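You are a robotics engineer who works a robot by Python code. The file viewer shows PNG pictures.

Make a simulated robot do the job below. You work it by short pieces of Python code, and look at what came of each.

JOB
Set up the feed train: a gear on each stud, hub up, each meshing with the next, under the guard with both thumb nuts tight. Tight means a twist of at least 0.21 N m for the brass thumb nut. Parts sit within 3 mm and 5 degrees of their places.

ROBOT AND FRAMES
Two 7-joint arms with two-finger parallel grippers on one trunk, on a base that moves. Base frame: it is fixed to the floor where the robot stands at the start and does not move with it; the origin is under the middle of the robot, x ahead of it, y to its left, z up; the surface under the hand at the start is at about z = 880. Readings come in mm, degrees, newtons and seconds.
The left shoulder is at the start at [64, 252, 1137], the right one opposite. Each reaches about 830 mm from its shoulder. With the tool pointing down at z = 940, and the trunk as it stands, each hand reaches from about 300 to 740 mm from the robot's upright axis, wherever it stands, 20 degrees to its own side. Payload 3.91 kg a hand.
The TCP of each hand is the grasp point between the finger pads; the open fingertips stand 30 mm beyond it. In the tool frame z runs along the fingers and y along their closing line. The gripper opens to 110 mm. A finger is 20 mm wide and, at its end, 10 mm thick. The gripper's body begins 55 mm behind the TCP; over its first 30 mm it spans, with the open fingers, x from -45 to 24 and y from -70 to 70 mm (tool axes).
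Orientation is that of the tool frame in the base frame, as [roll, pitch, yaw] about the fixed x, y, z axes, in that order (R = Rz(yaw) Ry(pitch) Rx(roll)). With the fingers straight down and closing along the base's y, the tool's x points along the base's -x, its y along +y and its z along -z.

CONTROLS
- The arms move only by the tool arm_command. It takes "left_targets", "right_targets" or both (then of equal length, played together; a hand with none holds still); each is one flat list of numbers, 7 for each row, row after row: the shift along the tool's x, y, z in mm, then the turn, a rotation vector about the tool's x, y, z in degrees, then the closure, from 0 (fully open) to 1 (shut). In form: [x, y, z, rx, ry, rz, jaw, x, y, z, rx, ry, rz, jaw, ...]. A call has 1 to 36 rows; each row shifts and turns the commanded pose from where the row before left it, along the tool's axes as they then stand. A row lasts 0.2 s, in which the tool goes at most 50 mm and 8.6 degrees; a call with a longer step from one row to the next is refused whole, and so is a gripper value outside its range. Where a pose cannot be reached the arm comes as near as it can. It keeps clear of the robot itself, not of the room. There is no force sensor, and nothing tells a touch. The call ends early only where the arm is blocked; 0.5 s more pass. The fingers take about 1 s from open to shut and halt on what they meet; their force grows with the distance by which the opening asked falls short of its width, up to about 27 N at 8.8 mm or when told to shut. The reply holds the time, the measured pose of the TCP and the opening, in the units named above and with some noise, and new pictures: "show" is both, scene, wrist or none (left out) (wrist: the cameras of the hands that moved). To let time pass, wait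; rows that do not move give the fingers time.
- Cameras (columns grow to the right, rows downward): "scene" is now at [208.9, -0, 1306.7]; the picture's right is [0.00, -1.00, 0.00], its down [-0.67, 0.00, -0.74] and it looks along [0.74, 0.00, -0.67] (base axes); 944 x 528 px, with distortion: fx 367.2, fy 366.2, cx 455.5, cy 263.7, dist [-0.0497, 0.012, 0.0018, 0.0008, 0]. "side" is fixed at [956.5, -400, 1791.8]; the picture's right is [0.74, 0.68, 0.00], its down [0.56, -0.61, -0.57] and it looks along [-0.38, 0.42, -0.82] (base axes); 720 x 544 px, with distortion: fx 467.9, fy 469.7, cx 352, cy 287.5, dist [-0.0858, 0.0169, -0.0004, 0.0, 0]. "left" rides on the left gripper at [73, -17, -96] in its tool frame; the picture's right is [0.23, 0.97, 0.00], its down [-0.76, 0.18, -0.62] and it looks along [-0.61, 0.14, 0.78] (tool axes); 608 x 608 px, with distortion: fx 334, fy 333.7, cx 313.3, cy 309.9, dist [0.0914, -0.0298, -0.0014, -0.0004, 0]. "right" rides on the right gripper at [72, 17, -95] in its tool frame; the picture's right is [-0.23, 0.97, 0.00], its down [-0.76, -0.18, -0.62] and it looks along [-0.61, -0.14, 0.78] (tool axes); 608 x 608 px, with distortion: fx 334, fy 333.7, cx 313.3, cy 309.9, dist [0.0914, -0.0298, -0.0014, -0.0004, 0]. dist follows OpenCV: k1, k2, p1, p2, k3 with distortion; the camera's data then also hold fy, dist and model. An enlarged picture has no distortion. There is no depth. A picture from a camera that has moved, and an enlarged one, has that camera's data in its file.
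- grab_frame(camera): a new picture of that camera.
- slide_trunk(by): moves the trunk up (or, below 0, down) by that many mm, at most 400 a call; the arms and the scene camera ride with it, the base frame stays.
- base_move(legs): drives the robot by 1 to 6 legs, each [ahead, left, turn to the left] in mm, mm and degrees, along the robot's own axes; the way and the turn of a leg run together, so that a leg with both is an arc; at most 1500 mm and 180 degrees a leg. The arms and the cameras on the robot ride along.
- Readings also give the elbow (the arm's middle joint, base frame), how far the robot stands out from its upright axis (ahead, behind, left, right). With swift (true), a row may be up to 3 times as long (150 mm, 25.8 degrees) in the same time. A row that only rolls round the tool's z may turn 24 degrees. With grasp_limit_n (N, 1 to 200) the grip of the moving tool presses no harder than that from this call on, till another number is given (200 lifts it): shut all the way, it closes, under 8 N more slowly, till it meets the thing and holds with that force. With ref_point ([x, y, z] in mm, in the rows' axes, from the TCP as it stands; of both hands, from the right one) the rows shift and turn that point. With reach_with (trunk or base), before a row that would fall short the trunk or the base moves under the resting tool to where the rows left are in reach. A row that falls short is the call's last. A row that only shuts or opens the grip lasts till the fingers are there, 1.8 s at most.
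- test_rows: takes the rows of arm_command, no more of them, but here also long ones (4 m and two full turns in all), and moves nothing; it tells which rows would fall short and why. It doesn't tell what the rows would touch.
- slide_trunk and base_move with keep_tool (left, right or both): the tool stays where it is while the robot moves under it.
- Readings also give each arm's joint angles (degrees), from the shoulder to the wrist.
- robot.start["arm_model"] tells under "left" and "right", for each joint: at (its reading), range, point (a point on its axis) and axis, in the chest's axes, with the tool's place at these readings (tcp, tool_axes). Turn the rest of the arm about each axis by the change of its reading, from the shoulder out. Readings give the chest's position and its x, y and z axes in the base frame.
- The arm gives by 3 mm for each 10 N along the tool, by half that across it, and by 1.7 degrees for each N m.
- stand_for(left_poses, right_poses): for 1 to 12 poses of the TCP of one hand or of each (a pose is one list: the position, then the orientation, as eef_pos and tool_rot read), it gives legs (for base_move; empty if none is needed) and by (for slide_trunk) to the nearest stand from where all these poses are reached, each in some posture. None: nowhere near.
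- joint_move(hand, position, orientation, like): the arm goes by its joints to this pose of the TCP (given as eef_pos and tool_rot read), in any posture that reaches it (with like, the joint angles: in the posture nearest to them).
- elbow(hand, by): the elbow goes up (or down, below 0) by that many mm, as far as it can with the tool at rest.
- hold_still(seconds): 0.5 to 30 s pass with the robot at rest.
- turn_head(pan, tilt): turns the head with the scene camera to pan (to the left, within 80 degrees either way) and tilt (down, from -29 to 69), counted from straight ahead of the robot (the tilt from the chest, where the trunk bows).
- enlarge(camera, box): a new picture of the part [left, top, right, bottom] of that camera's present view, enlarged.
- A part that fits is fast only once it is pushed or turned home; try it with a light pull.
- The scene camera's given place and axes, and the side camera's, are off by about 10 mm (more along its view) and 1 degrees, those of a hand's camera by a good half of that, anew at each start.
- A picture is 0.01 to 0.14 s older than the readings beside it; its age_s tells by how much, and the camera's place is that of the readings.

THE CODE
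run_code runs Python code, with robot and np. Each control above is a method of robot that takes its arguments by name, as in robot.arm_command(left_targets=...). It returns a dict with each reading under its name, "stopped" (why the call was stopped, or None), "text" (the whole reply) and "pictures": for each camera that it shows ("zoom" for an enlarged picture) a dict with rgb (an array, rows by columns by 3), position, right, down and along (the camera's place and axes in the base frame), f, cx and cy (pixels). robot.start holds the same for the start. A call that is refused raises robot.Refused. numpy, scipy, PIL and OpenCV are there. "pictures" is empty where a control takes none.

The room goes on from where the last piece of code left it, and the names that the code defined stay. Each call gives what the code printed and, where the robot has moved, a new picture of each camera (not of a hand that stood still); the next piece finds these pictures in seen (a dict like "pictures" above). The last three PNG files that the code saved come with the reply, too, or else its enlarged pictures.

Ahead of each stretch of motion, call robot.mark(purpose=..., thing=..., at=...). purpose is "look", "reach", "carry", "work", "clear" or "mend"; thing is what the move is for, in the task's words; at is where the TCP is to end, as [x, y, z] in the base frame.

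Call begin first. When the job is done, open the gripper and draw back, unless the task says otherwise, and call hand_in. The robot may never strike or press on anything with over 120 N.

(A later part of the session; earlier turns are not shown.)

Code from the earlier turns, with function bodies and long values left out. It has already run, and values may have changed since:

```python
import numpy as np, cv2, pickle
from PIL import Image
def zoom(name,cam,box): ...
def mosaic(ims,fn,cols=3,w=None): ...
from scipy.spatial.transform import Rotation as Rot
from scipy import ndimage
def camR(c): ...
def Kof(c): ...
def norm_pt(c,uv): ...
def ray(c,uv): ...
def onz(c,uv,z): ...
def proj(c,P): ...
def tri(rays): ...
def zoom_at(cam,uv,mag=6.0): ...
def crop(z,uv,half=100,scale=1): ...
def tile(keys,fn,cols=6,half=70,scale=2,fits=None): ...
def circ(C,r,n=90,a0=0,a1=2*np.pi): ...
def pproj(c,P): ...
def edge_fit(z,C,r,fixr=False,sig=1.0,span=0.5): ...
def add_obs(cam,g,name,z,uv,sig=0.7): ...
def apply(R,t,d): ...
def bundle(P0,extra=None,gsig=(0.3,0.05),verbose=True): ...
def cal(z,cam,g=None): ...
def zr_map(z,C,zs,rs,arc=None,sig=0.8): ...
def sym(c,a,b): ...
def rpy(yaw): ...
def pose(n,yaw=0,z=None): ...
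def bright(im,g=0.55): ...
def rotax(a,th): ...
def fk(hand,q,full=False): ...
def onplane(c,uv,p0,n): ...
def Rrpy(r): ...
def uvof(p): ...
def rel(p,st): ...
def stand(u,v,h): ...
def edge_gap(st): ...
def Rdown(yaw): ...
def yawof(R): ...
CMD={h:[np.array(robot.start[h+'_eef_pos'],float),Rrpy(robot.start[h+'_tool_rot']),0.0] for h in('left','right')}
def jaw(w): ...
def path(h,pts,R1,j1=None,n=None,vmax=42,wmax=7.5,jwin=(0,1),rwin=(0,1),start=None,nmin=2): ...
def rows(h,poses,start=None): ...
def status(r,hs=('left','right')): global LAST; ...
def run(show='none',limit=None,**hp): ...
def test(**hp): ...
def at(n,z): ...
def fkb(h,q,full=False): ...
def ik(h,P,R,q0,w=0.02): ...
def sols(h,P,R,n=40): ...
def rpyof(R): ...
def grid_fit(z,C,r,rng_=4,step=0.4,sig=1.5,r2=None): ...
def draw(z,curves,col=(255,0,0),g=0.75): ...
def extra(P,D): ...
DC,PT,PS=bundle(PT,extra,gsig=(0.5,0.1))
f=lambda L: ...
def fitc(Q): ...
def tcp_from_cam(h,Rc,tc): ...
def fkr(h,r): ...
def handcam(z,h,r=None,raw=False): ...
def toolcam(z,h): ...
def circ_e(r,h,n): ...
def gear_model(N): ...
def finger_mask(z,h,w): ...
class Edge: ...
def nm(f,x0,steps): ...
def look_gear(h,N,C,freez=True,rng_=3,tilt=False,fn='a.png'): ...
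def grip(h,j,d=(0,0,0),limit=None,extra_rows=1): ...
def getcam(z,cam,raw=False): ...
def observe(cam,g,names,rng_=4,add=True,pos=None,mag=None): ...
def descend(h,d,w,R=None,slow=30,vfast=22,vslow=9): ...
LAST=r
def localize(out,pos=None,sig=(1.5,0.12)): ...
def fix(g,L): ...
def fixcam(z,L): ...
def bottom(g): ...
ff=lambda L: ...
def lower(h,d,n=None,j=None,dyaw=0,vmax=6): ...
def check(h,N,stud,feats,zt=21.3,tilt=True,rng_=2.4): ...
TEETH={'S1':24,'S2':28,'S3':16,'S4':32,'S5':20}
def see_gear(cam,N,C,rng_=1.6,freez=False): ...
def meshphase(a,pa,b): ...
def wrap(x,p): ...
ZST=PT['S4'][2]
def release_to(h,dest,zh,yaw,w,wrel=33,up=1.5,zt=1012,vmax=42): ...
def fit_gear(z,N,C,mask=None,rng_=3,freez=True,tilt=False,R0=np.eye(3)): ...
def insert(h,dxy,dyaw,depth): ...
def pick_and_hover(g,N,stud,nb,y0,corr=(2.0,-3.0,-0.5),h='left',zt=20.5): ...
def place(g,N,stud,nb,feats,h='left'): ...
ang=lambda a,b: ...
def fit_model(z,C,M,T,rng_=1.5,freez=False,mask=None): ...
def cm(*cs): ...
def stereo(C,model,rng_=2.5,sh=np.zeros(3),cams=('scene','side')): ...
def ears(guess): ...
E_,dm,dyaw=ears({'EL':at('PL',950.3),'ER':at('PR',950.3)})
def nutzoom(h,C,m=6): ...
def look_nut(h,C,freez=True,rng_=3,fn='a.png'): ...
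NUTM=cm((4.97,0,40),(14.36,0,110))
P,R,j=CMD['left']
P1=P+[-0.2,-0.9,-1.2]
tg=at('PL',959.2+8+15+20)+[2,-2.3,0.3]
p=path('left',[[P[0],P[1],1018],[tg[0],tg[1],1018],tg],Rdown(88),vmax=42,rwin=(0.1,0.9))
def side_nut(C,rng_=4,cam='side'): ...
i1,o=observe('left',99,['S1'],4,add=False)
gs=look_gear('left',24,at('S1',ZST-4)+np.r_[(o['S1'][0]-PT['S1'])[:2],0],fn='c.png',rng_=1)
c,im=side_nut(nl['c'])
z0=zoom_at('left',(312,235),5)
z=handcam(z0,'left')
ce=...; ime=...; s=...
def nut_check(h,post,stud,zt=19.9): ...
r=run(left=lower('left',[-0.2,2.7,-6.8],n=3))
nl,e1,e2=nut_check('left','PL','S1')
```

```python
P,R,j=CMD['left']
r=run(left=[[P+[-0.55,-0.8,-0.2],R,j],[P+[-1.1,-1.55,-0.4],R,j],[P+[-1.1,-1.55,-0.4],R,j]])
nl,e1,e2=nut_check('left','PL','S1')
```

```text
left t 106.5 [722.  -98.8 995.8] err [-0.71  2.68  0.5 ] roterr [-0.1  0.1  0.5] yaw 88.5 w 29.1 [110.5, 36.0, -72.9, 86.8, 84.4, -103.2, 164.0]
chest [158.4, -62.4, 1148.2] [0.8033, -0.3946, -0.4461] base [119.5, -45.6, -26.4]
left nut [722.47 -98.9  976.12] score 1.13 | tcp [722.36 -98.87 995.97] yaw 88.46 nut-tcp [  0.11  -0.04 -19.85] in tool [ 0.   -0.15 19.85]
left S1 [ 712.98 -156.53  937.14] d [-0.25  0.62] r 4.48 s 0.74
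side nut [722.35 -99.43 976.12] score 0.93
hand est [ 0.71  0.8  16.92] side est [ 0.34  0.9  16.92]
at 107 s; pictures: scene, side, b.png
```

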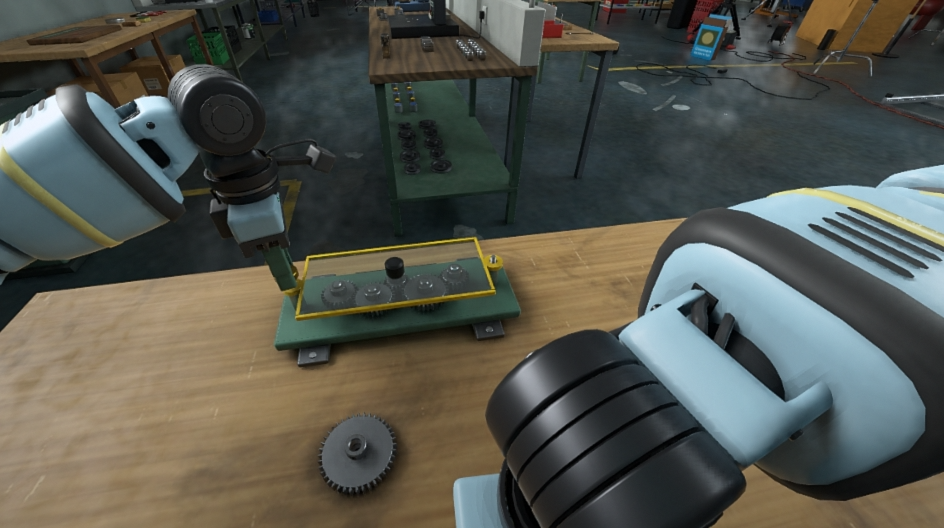

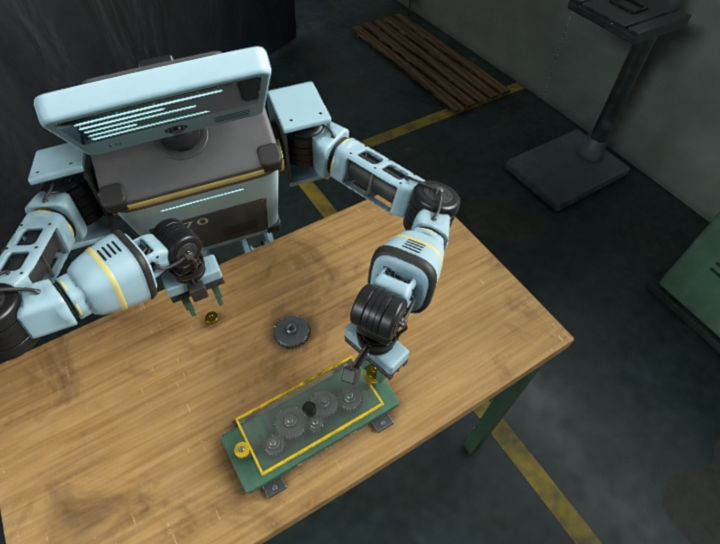

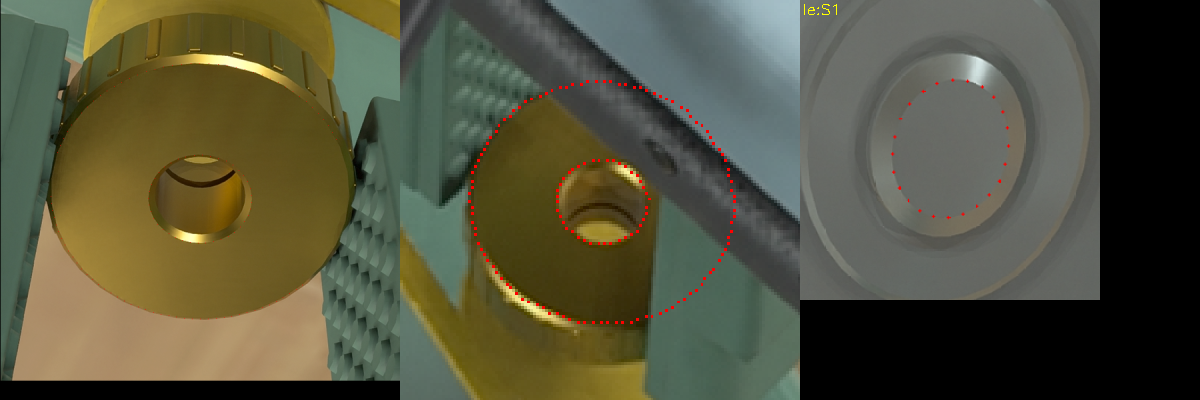

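```python
P,R,j=CMD['left']
r=run(left=[[P+[-0.45,-0.7,-z_],R,j] for z_ in (0.5,2,3.8,5.2,5.2)])
nl,e1,e2=nut_check('left','PL','S1')
```

```text
left t 107.6 [ 722.1 -101.8  990.1] err [-0.16  0.38  0.  ] roterr [-0.1  0.   0.5] yaw 88.5 w 29.1 [109.9, 36.1, -73.0, 87.2, 83.9, -102.7, 164.2]
chest [158.8, -62.5, 1148.2] [0.8031, -0.3946, -0.4464] base [119.6, -45.7, -26.4]
left nut [ 722.26 -101.66  970.3 ] score 1.15 | tcp [ 722.12 -101.72  990.45] yaw 88.46 nut-tcp [  0.14   0.06 -20.15] in tool [-0.09 -0.14 20.15]
left S1 [ 713.46 -158.26  937.14] d [ 0.23 -1.11] r 4.48 s 0.75
side nut [ 721.78 -101.31  970.3 ] score 0.88
hand est [ 0.02 -0.23 11.1 ] side est [-0.23 -0.98 11.1 ]
at 108 s; pictures: scene, left, side, b.png
```

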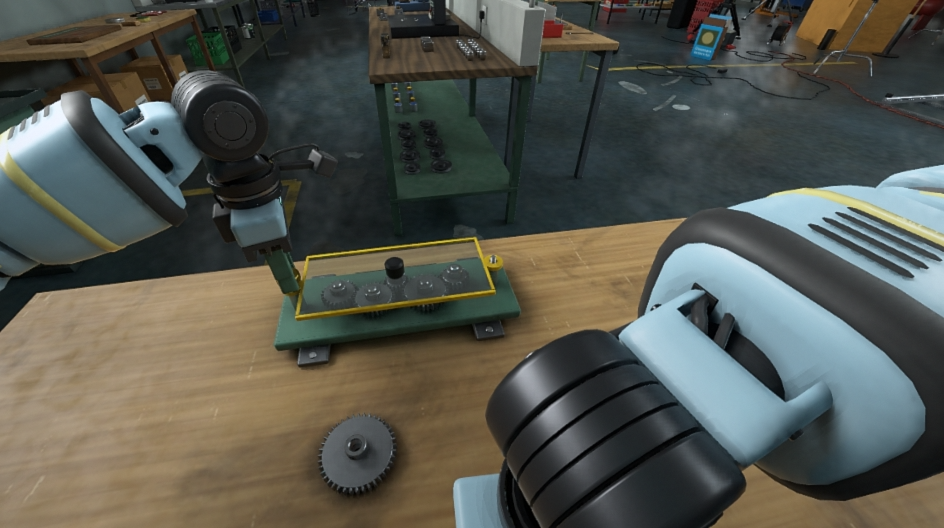

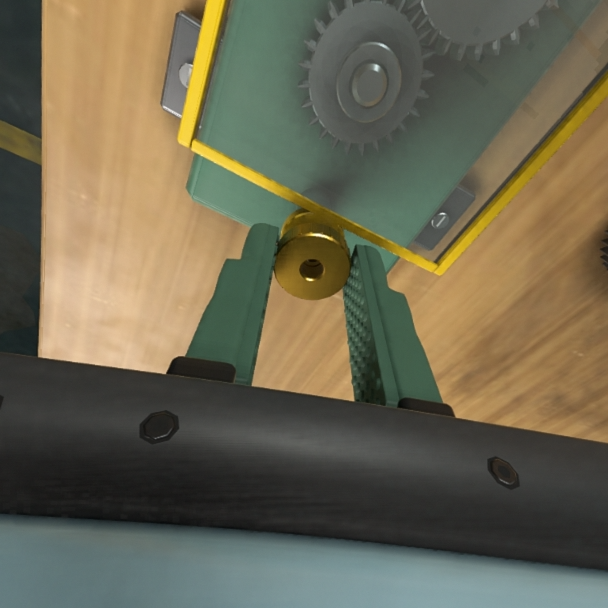

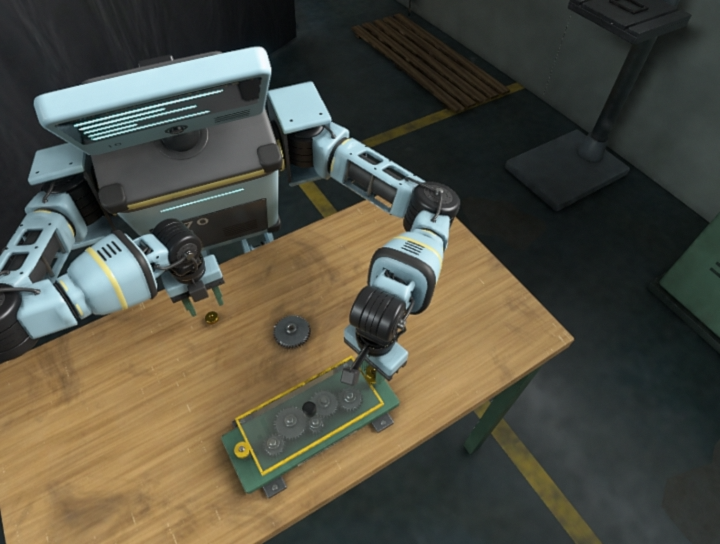

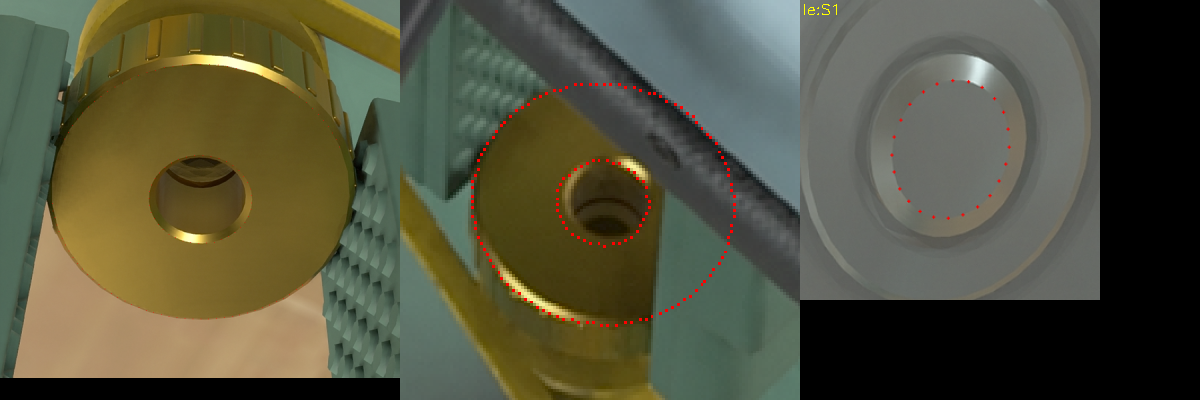

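```python
def scene_z(post,zg,fn='c.png'):
    """nut top height from the head camera, the nut taken to be on the post's axis"""
    base=cal(robot.grab_frame(camera='scene')['pictures']['scene'],'scene'); z=cal(zoom_at('scene',proj(base,at(post,zg-8))[0],6),'scene')
    offs=[see_gear('scene',TEETH[s_],at(s_,ZST-4),1.5)[0]-at(s_,ZST-4) for s_ in ('S2','S4')]; z['position']=z['position']-np.mean(offs,0)
    E=Edge(z); v=z['position'][:2]-PT[post][:2]; M,T=cm((14.36,0,120),(15,-0.6,120),(15,-9.4,120),(4.97,0,40)); front=(M[:,:2]@v>0)|(M[:,2]==0); M,T=M[front],T[front]
    zs=np.arange(zg-4,zg+4,0.05); S=[E.score(M+at(post,h_),T,0.8) for h_ in zs]; zb=zs[int(np.argmax(S))]
    im=bright(z['rgb'],0.75).copy(); im=cv2.resize(crop({'rgb':im},E.pp(at(post,zb-8)[None])[0],130),None,fx=3,fy=3,interpolation=cv2.INTER_CUBIC); o_=np.round(E.pp(at(post,zb-8)[None])[0])-130
    for a in (E.pp(M+at(post,zb))[::2]-o_)*3+1: cv2.circle(im,(int(a[0]),int(a[1])),1,(255,0,0),-1)
    if fn: Image.fromarray(im).save(fn)
    print(post,'nut top from scene %.2f score %.2f'%(zb,max(S))); return zb,im
scene_z('PL',970,'a.png')
P,R,j=CMD['left']
r=run(left=[[P+[0,0.1,-z_],R,j] for z_ in (1,2,2)])
nl,e1,e2=nut_check('left','PL','S1'); scene_z('PL',969)
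```

```text
scene 28 [ 682.56 -199.1   933.13] d [-0.16  0.16  0.  ] phase 4.24 score 0.62
scene 32 [ 663.17 -269.91  933.13] d [-0.28 -0.12  0.  ] phase 6.64 score 0.58
PL nut top from scene 970.20 score 0.57
left t 108.3 [ 722.1 -101.8  990.1] err [-0.16  0.28  2.  ] roterr [-0.2   0.01  0.5 ] yaw 88.5 w 29.1 [109.9, 36.1, -72.9, 87.2, 83.9, -102.6, 164.2]
chest [158.4, -62.5, 1148.2] [0.8033, -0.3946, -0.4461] base [119.5, -45.6, -26.4]
left nut [ 722.29 -101.67  970.29] score 1.14 | tcp [ 722.15 -101.7   990.46] yaw 88.47 nut-tcp [  0.14   0.04 -20.16] in tool [-0.09 -0.14 20.16]
left S1 [ 713.48 -158.3   937.14] d [ 0.26 -1.15] r 4.48 s 0.74
side nut [ 721.69 -101.28  970.29] score 0.88
hand est [ 0.03 -0.19 11.09] side est [-0.31 -0.95 11.09]
scene 28 [ 682.54 -199.02  933.13] d [-0.18  0.24  0.  ] phase 4.28 score 0.62
scene 32 [ 663.14 -269.81  933.13] d [-0.31 -0.02  0.  ] phase 6.66 score 0.59
PL nut top from scene 970.20 score 0.57
at 108 s; pictures: scene, side, a.png, b.png, c.png
```

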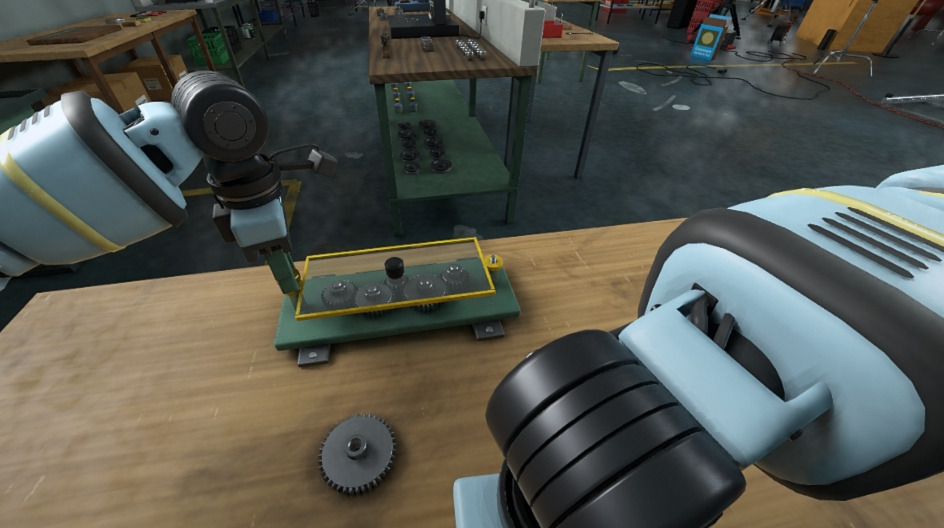

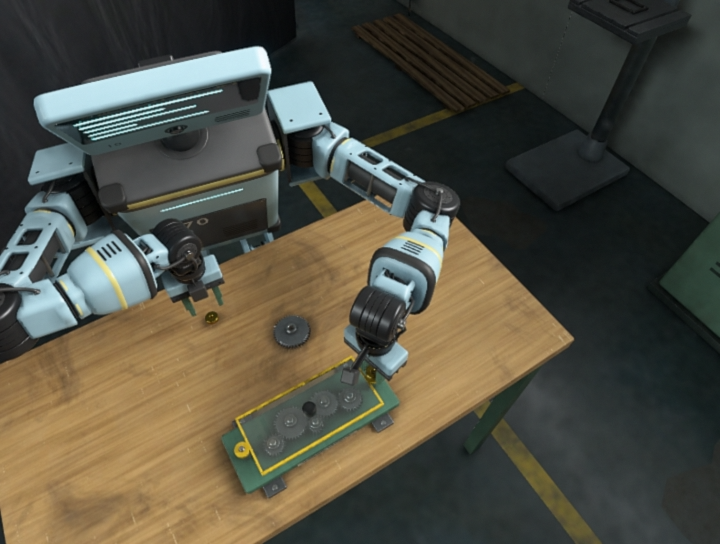

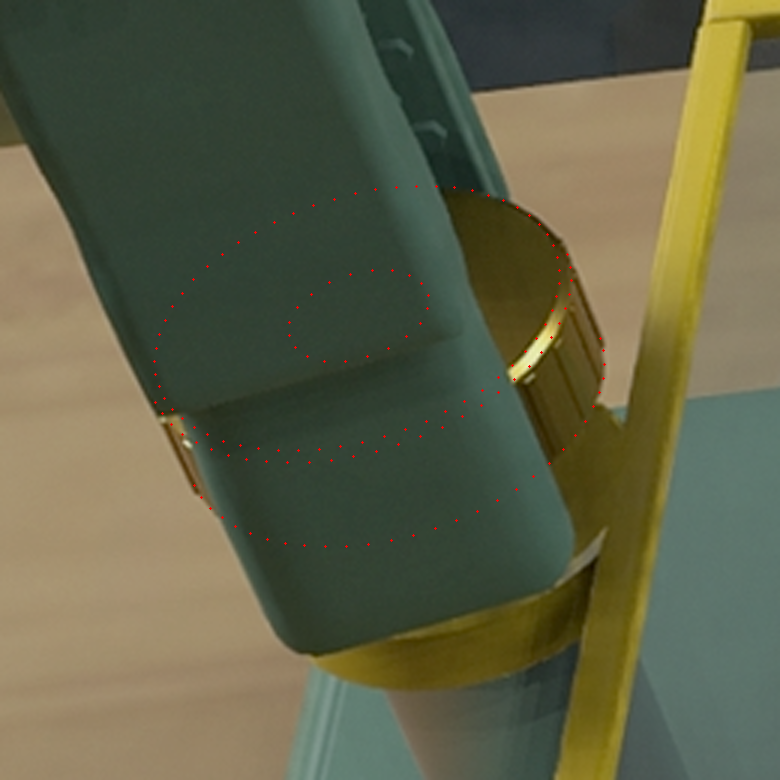

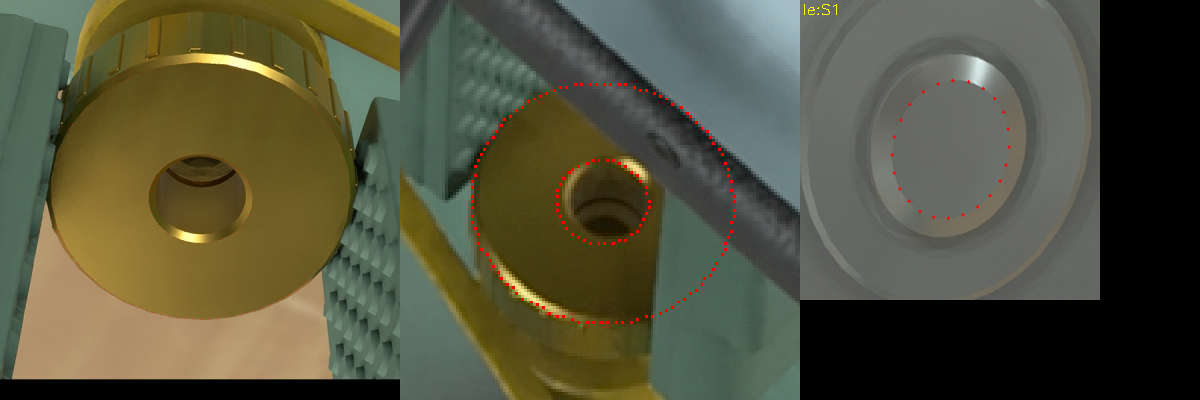

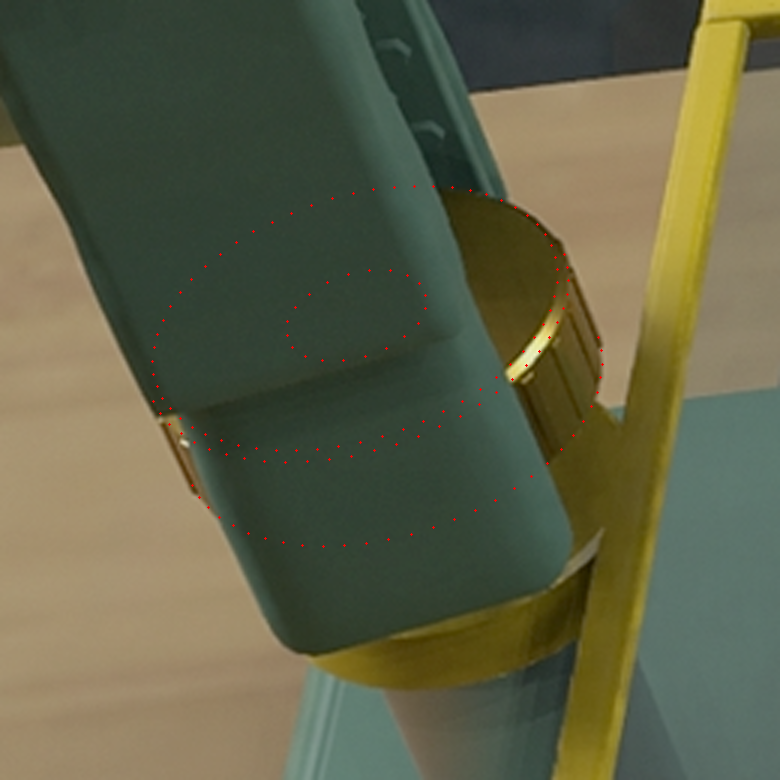

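```python
def rollsteps(total,mx=23.6):
    s=np.sign(total); a=abs(total); n=1
    while True:
        v=np.ones(n); k=min(2,n//2)
        for i in range(k): v[i]=v[n-1-i]=(i+1)/(k+1)
        v=v/v.sum()*a
        if v.max()<=mx: return s*v
        n+=1
def roll(start,total,j=None,mx=23.6):
    P,R,j0=start; out=[]
    for a in np.cumsum(rollsteps(total,mx)): out.append([P.copy(),R@Rot.from_euler('z',a,degrees=True).as_matrix(),j0 if j is None else j])
    return out
_rows=rows
def rows(h,poses,start=None): return [0.0 if abs(x)<1e-9 else x for x in _rows(h,poses,start)]
robot.mark(purpose='work',thing='thumb nut',at=[float(x) for x in at('PL',989)])
r=run(left=roll(CMD['left'],328))
nl=look_nut('left',np.array(r['left_eef_pos'])-[0,0,20]); scene_z('PL',969)
```

```text
left t 111.9 [720.4 -99.6 988.9] err [-1.86  2.48  0.8 ] roterr [-0.09 -0.05  0.2 ] yaw 120.2 w 29.1 [114.7, 37.0, -79.3, 87.4, 87.8, -99.2, -163.6]
chest [161.3, -64.0, 1145.9] [0.8007, -0.3934, -0.4518] base [119.5, -45.6, -26.4]
left nut [720.9  -99.7  968.74] score 1.19 | tcp [720.93 -99.92 989.05] yaw 120.18 nut-tcp [ -0.03   0.22 -20.3 ] in tool [-0.24 -0.1  20.3 ]
scene 28 [ 682.51 -199.02  933.13] d [-0.21  0.24  0.  ] phase 4.22 score 0.61
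scene 32 [ 663.22 -269.82  933.13] d [-0.23 -0.03  0.  ] phase 6.63 score 0.57
PL nut top from scene 969.00 score 0.54
at 112 s; pictures: scene, left, side, a.png, c.png
```

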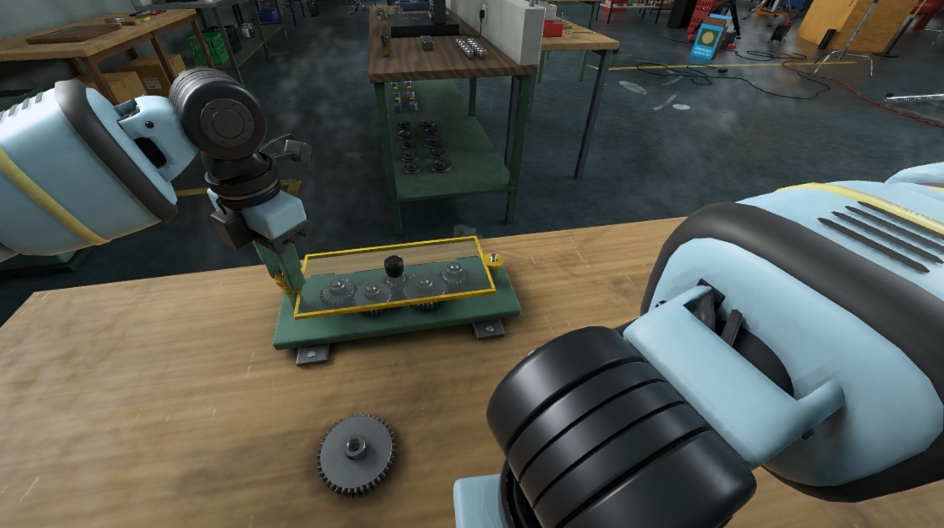

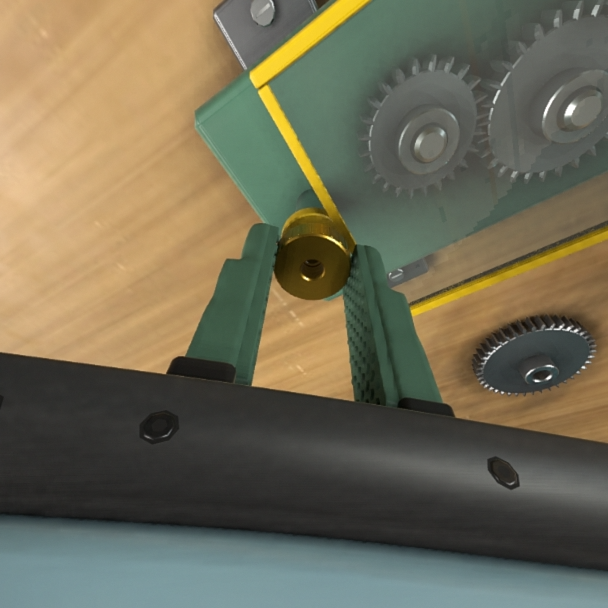

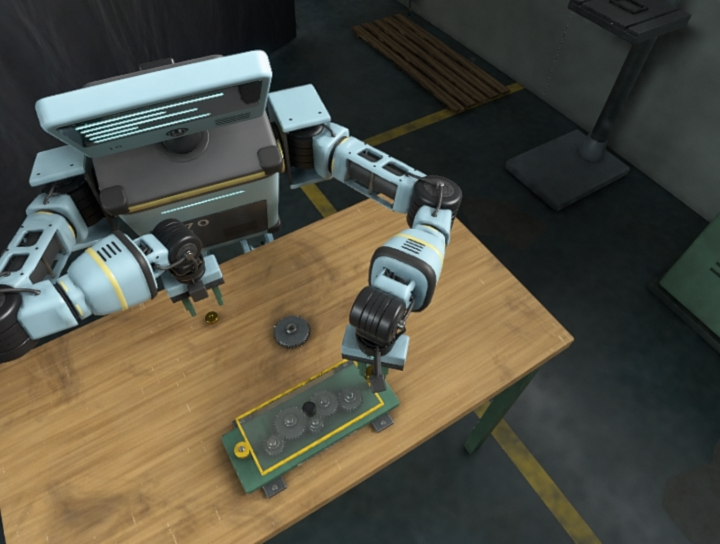

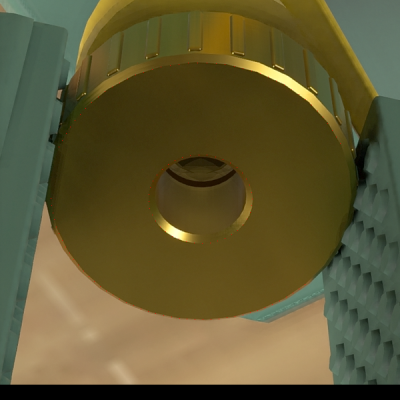

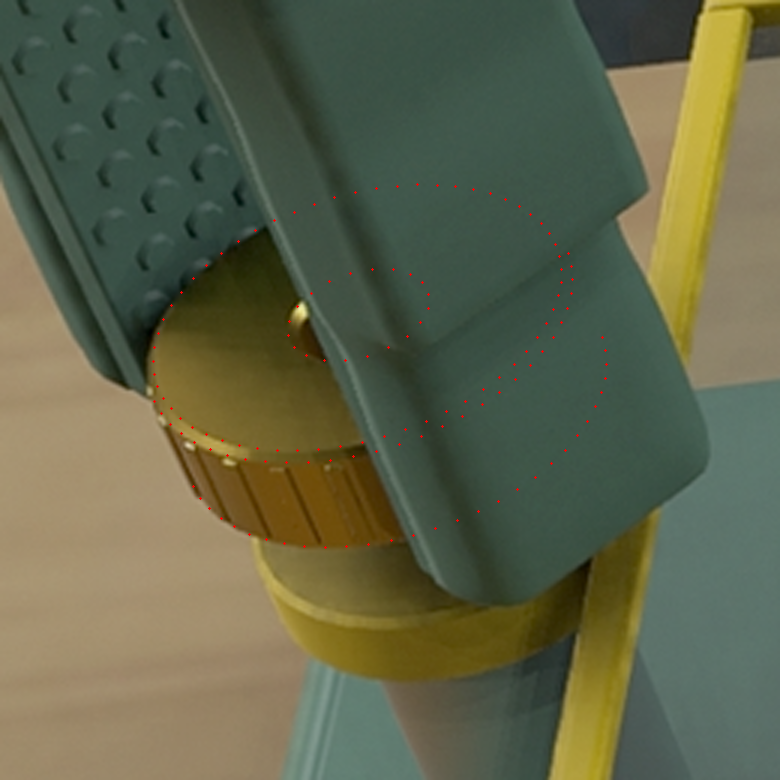

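```python
def windback(h,total,w=40):
    P,R,j=CMD[h]; s=[P.copy(),R,jaw(w)]; return run(**{h:[s,s]+roll(s,-total)})
def stroke(h,total,dxy=(0,0),dz=0,follow=True,mx=23.6,limit=None):
    P,R,j=CMD[h]; P1=P+[dxy[0],dxy[1],dz]; pre=[[P1,R,j+0.03]] if np.linalg.norm(P1-P)>0.01 else []
    s=[P1,R,1.0]; rr=roll(s,total,mx=mx); dn=np.array([0,0,-1.25*total/360 if follow else 0])
    for q in rr: q[0]=q[0]+dn
    return run(limit=limit,**{h:pre+[s,s]+rr})
r=windback('left',328)
nl=look_nut('left',at('PL',969)); print(rollsteps(328))
```

```text
left t 116.4 [720.9 -98.4 988.1] err [-1.36  3.68  0.  ] roterr [-0.2  -0.09  0.4 ] yaw 88.4 w 40.3 [110.9, 36.5, -74.1, 87.6, 84.7, -102.0, 164.5]
chest [160.3, -63.6, 1146.0] [0.8016, -0.3938, -0.4498] base [119.5, -45.6, -26.4]
left nut [722.21 -99.4  969.26] score 1.13 | tcp [721.13 -98.84 988.56] yaw 88.41 nut-tcp [  1.07  -0.56 -19.3 ] in tool [ 0.47 -1.08 19.3 ]
[ 7.81 15.62 23.43 23.43 23.43 23.43 23.43 23.43 23.43 23.43 23.43 23.43 23.43 23.43 15.62  7.81]
at 116 s; pictures: scene, left, side, a.png
```

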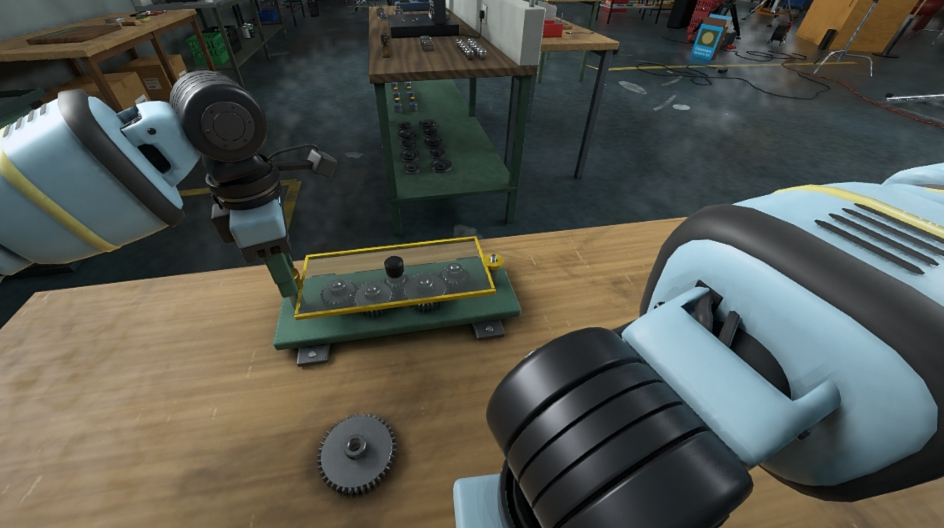

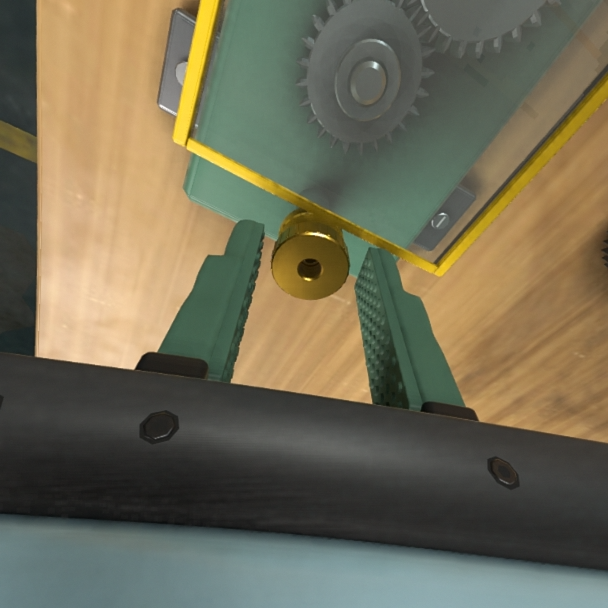

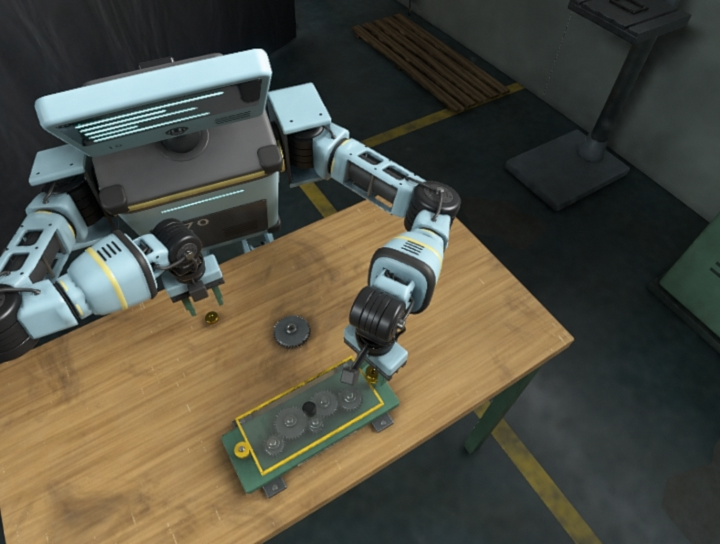

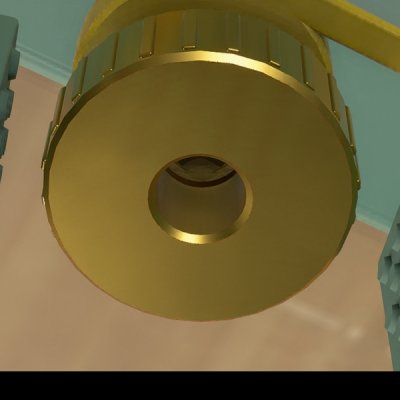

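```python
r=stroke('left',328,(0.8,-0.4)); z1,im1=scene_z('PL',967.9,None)
assert abs(z1-967.9)<0.5
r=windback('left',328); nl=look_nut('left',at('PL',z1)); e=nl['c']-nl['tcp']
r=stroke('left',328,e[:2]*0.6 if np.linalg.norm(e[:2])>0.7 else (0,0)); z2,im2=scene_z('PL',966.7,None); mosaic([im1,im2],'c.png',2)
nl=look_nut('left',at('PL',z2))
```

```text
left t 121.9 [ 721.1 -100.8  989.1] err [-1.96  1.68  2.14] roterr [-0.  -0.   0.4] yaw 120.4 w 28.9 [114.7, 36.9, -79.4, 87.3, 87.9, -99.2, -163.4]
chest [160.5, -63.8, 1144.0] [0.8002, -0.3931, -0.4529] base [119.5, -45.6, -26.4]
scene 28 [ 682.46 -199.06  933.13] d [-0.27  0.21  0.  ] phase 4.24 score 0.61
scene 32 [ 663.18 -269.85  933.13] d [-0.26 -0.06  0.  ] phase 6.65 score 0.57
PL nut top from scene 967.90 score 0.54
left t 126.2 [ 720.9 -100.4  988.5] err [-2.16  2.08  1.54] roterr [-0.  -0.1  0.3] yaw 88.3 w 39.8 [111.1, 36.4, -74.8, 87.4, 84.8, -101.6, 164.3]
chest [158.1, -63.6, 1146.6] [0.8022, -0.3941, -0.4485] base [119.5, -45.6, -26.4]
left nut [ 721.53 -100.48  968.53] score 1.14 | tcp [ 721.16 -100.41  988.43] yaw 88.32 nut-tcp [  0.37  -0.07 -19.9 ] in tool [ 0.05 -0.34 19.9 ]
left t 130.4 [ 721.1 -100.4  988.1] err [-1.96  2.08  2.28] roterr [-0.19  0.12 -0.2 ] yaw 119.8 w 29.3 [115.3, 37.2, -80.1, 87.4, 88.4, -98.7, -164.0]
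chest [159.9, -64.5, 1143.1] [0.7998, -0.3928, -0.4539] base [119.5, -45.7, -26.4]
scene 28 [ 682.63 -199.04  933.13] d [-0.09  0.23  0.  ] phase 4.24 score 0.60
scene 32 [ 663.24 -269.85  933.13] d [-0.21 -0.06  0.  ] phase 6.71 score 0.57
PL nut top from scene 966.75 score 0.53
left nut [ 721.25 -100.53  967.19] score 1.22 | tcp [ 721.23 -100.53  988.  ] yaw 119.78 nut-tcp [  0.01   0.   -20.81] in tool [-0.03 -0.09 20.81]
at 130 s; pictures: scene, left, side, c.png, a.png
```

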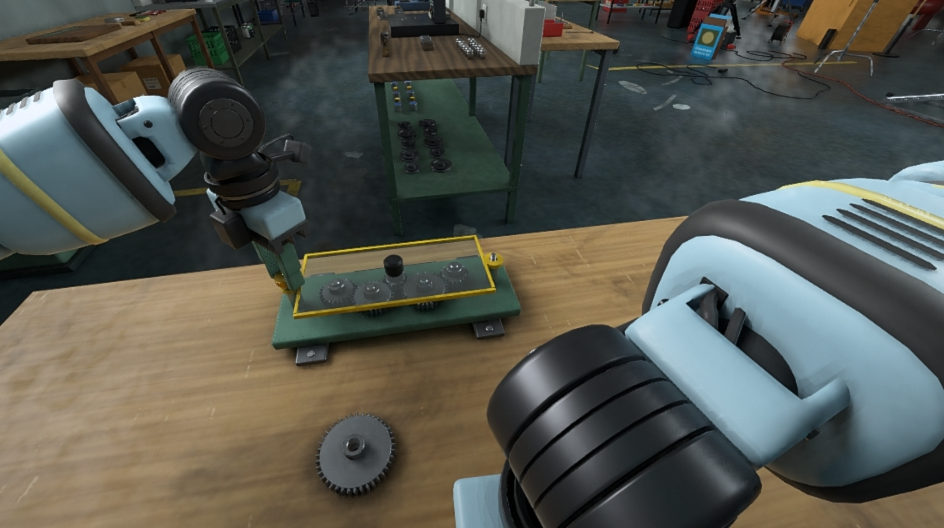

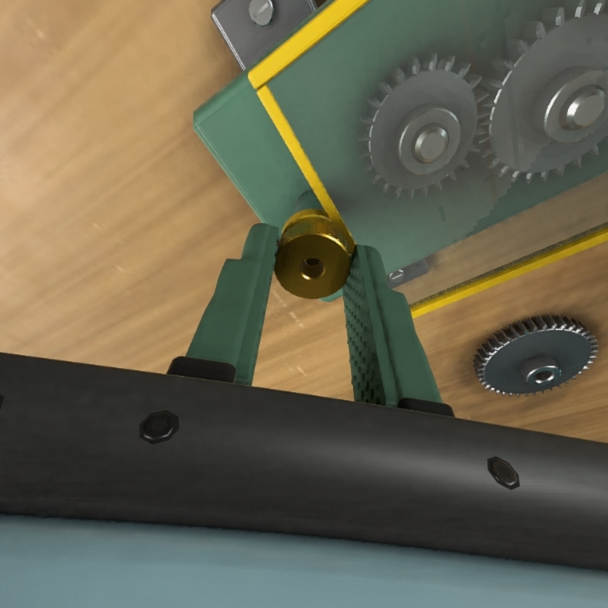

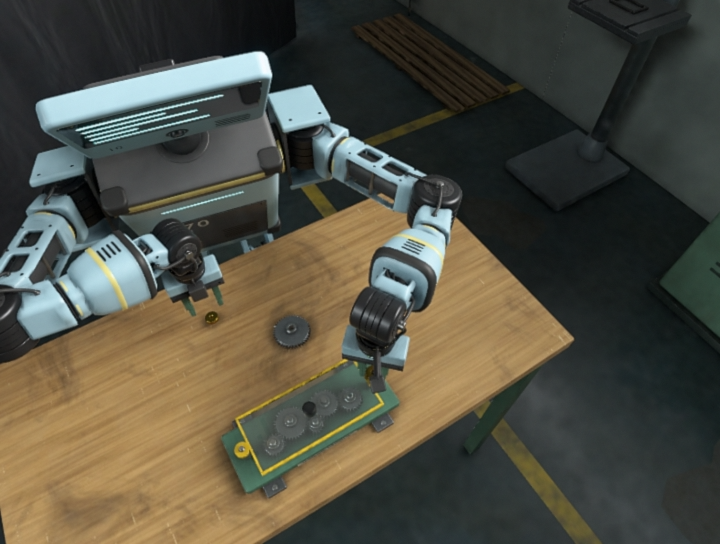

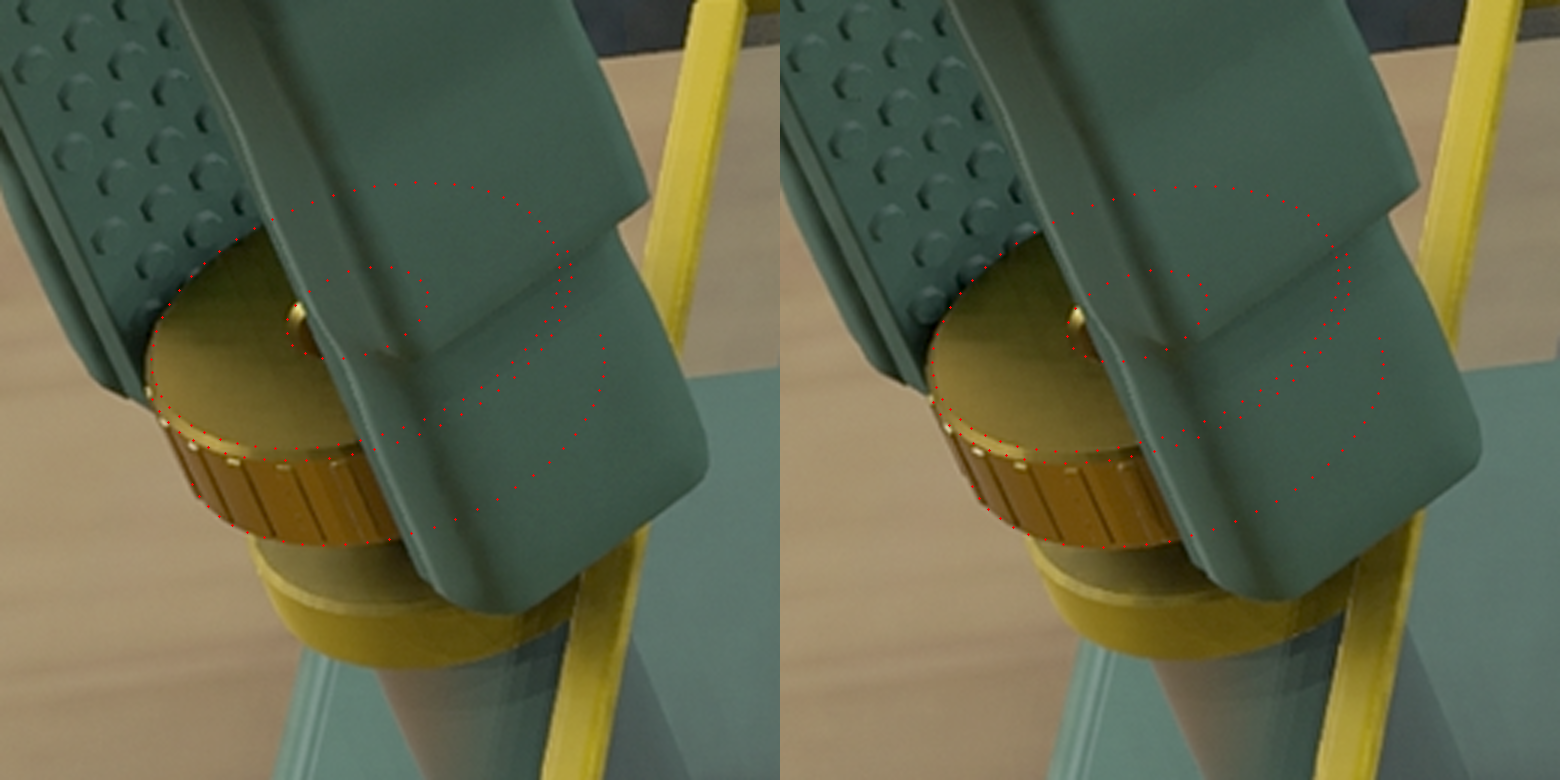

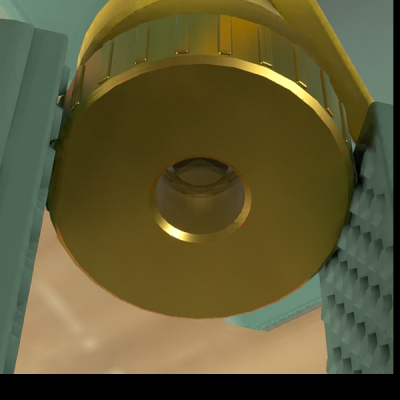

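```python
def rib(n):
    """knurl phase (deg, mod 15) about the tool's axis, counted clockwise from the camera's side"""
    z=n['z']; R=n['R']; a=np.arange(-45,45,0.1); im=ndimage.gaussian_filter(np.sqrt(z['rgb'].astype(float)).sum(2),0.8); prof=[]
    for h_ in np.arange(2,8.1,0.5):
        P=n['c']+np.c_[15.15*np.cos(np.radians(a)),15.15*np.sin(np.radians(a)),0*a+h_]@R.T; p=pproj(z,P)
        prof.append(ndimage.map_coordinates(im,[p[:,1],p[:,0]],order=1))
    g=np.sqrt(np.abs(np.gradient(np.mean(prof,0)))); g=g-ndimage.uniform_filter1d(g,150)
    ph=np.arange(0,15,0.05); S=[np.sum(g*(np.exp(-0.5*(wrap(a-p_-2.1,15)/0.5)**2)+np.exp(-0.5*(wrap(a-p_+2.1,15)/0.5)**2))) for p_ in ph]
    return float(ph[int(np.argmax(S))])
def turn(h,total,mx=23.6,dz=0):
    rr=roll(CMD[h],total,mx=mx)
    for q in rr: q[0]=q[0]+[0,0,dz]
    return run(**{h:rr})
def grab_nut(h,post,zg):
    n=look_nut(h,at(post,zg)); e=n['c']-n['tcp']; P,R,j=CMD[h]
    P1=P+np.r_[e[:2]*0.6 if np.linalg.norm(e[:2])>0.7 else (0,0),min(0,e[2]+19.6)*0.8]
    run(**{h:[[P1,R,j+0.03],[P1,R,1.0],[P1,R,1.0]]}); n=look_nut(h,at(post,zg)); n['rib']=rib(n); print('rib',n['rib']); return n
def turn_check(h,post,zg,total,mx=23.6,dz=0):
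    turn(h,total,mx,dz); n=look_nut(h,at(post,zg)); n['rib']=rib(n); print('rib',n['rib']); return n
r=windback('left',328)
n0=grab_nut('left','PL',966.75)
n1=turn_check('left','PL',965.7,328,dz=-1.1); z1,im1=scene_z('PL',965.7); mosaic([n0['im'],n1['im']],'a.png',2)
```

```text
left t 135.3 [ 721.6 -100.7  985.8] err [-1.46  1.78 -0.02] roterr [ 0.  0. -0.] yaw 88.0 w 40.3 [110.4, 36.3, -74.0, 87.3, 84.3, -101.9, 164.0]
chest [159.7, -65.3, 1147.5] [0.8021, -0.3941, -0.4487] base [119.5, -45.6, -26.4]
left nut [ 721.99 -101.09  966.75] score 1.15 | tcp [ 721.81 -100.69  985.92] yaw 88.01 nut-tcp [  0.18  -0.4  -19.18] in tool [ 0.4  -0.2  19.17]
left t 136.5 [ 721.6 -100.7  985.5] err [-1.46  1.78 -0.32] roterr [ 0.  0. -0.] yaw 88.0 w 28.7 [110.4, 36.3, -74.0, 87.3, 84.3, -101.9, 163.9]
chest [159.7, -65.3, 1147.5] [0.8021, -0.3941, -0.4487] base [119.5, -45.6, -26.4]
left nut [ 721.93 -101.14  966.94] score 1.13 | tcp [ 721.81 -100.69  985.64] yaw 88.01 nut-tcp [  0.12  -0.45 -18.7 ] in tool [ 0.45 -0.14 18.7 ]
rib 9.200000000000001
left t 140.1 [ 720.5 -100.3  985.1] err [-2.56  2.18  0.38] roterr [ 0. -0. -0.] yaw 120.0 w 28.7 [114.3, 37.0, -79.4, 87.5, 87.5, -98.9, -163.7]
chest [160.2, -64.9, 1145.3] [0.8006, -0.3932, -0.4523] base [119.5, -45.6, -26.4]
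left nut [ 721.3  -100.72  966.26] score 1.24 | tcp [ 721.08 -100.53  985.25] yaw 120.02 nut-tcp [  0.21  -0.19 -18.99] in tool [ 0.26 -0.1  18.99]
rib 8.85
scene 28 [ 682.41 -199.04  933.13] d [-0.32  0.22  0.  ] phase 4.25 score 0.61
scene 32 [ 663.12 -269.8   933.13] d [-0.32 -0.01  0.  ] phase 6.65 score 0.57
PL nut top from scene 965.60 score 0.52
at 140 s; pictures: scene, left, side, c.png, a.png
```

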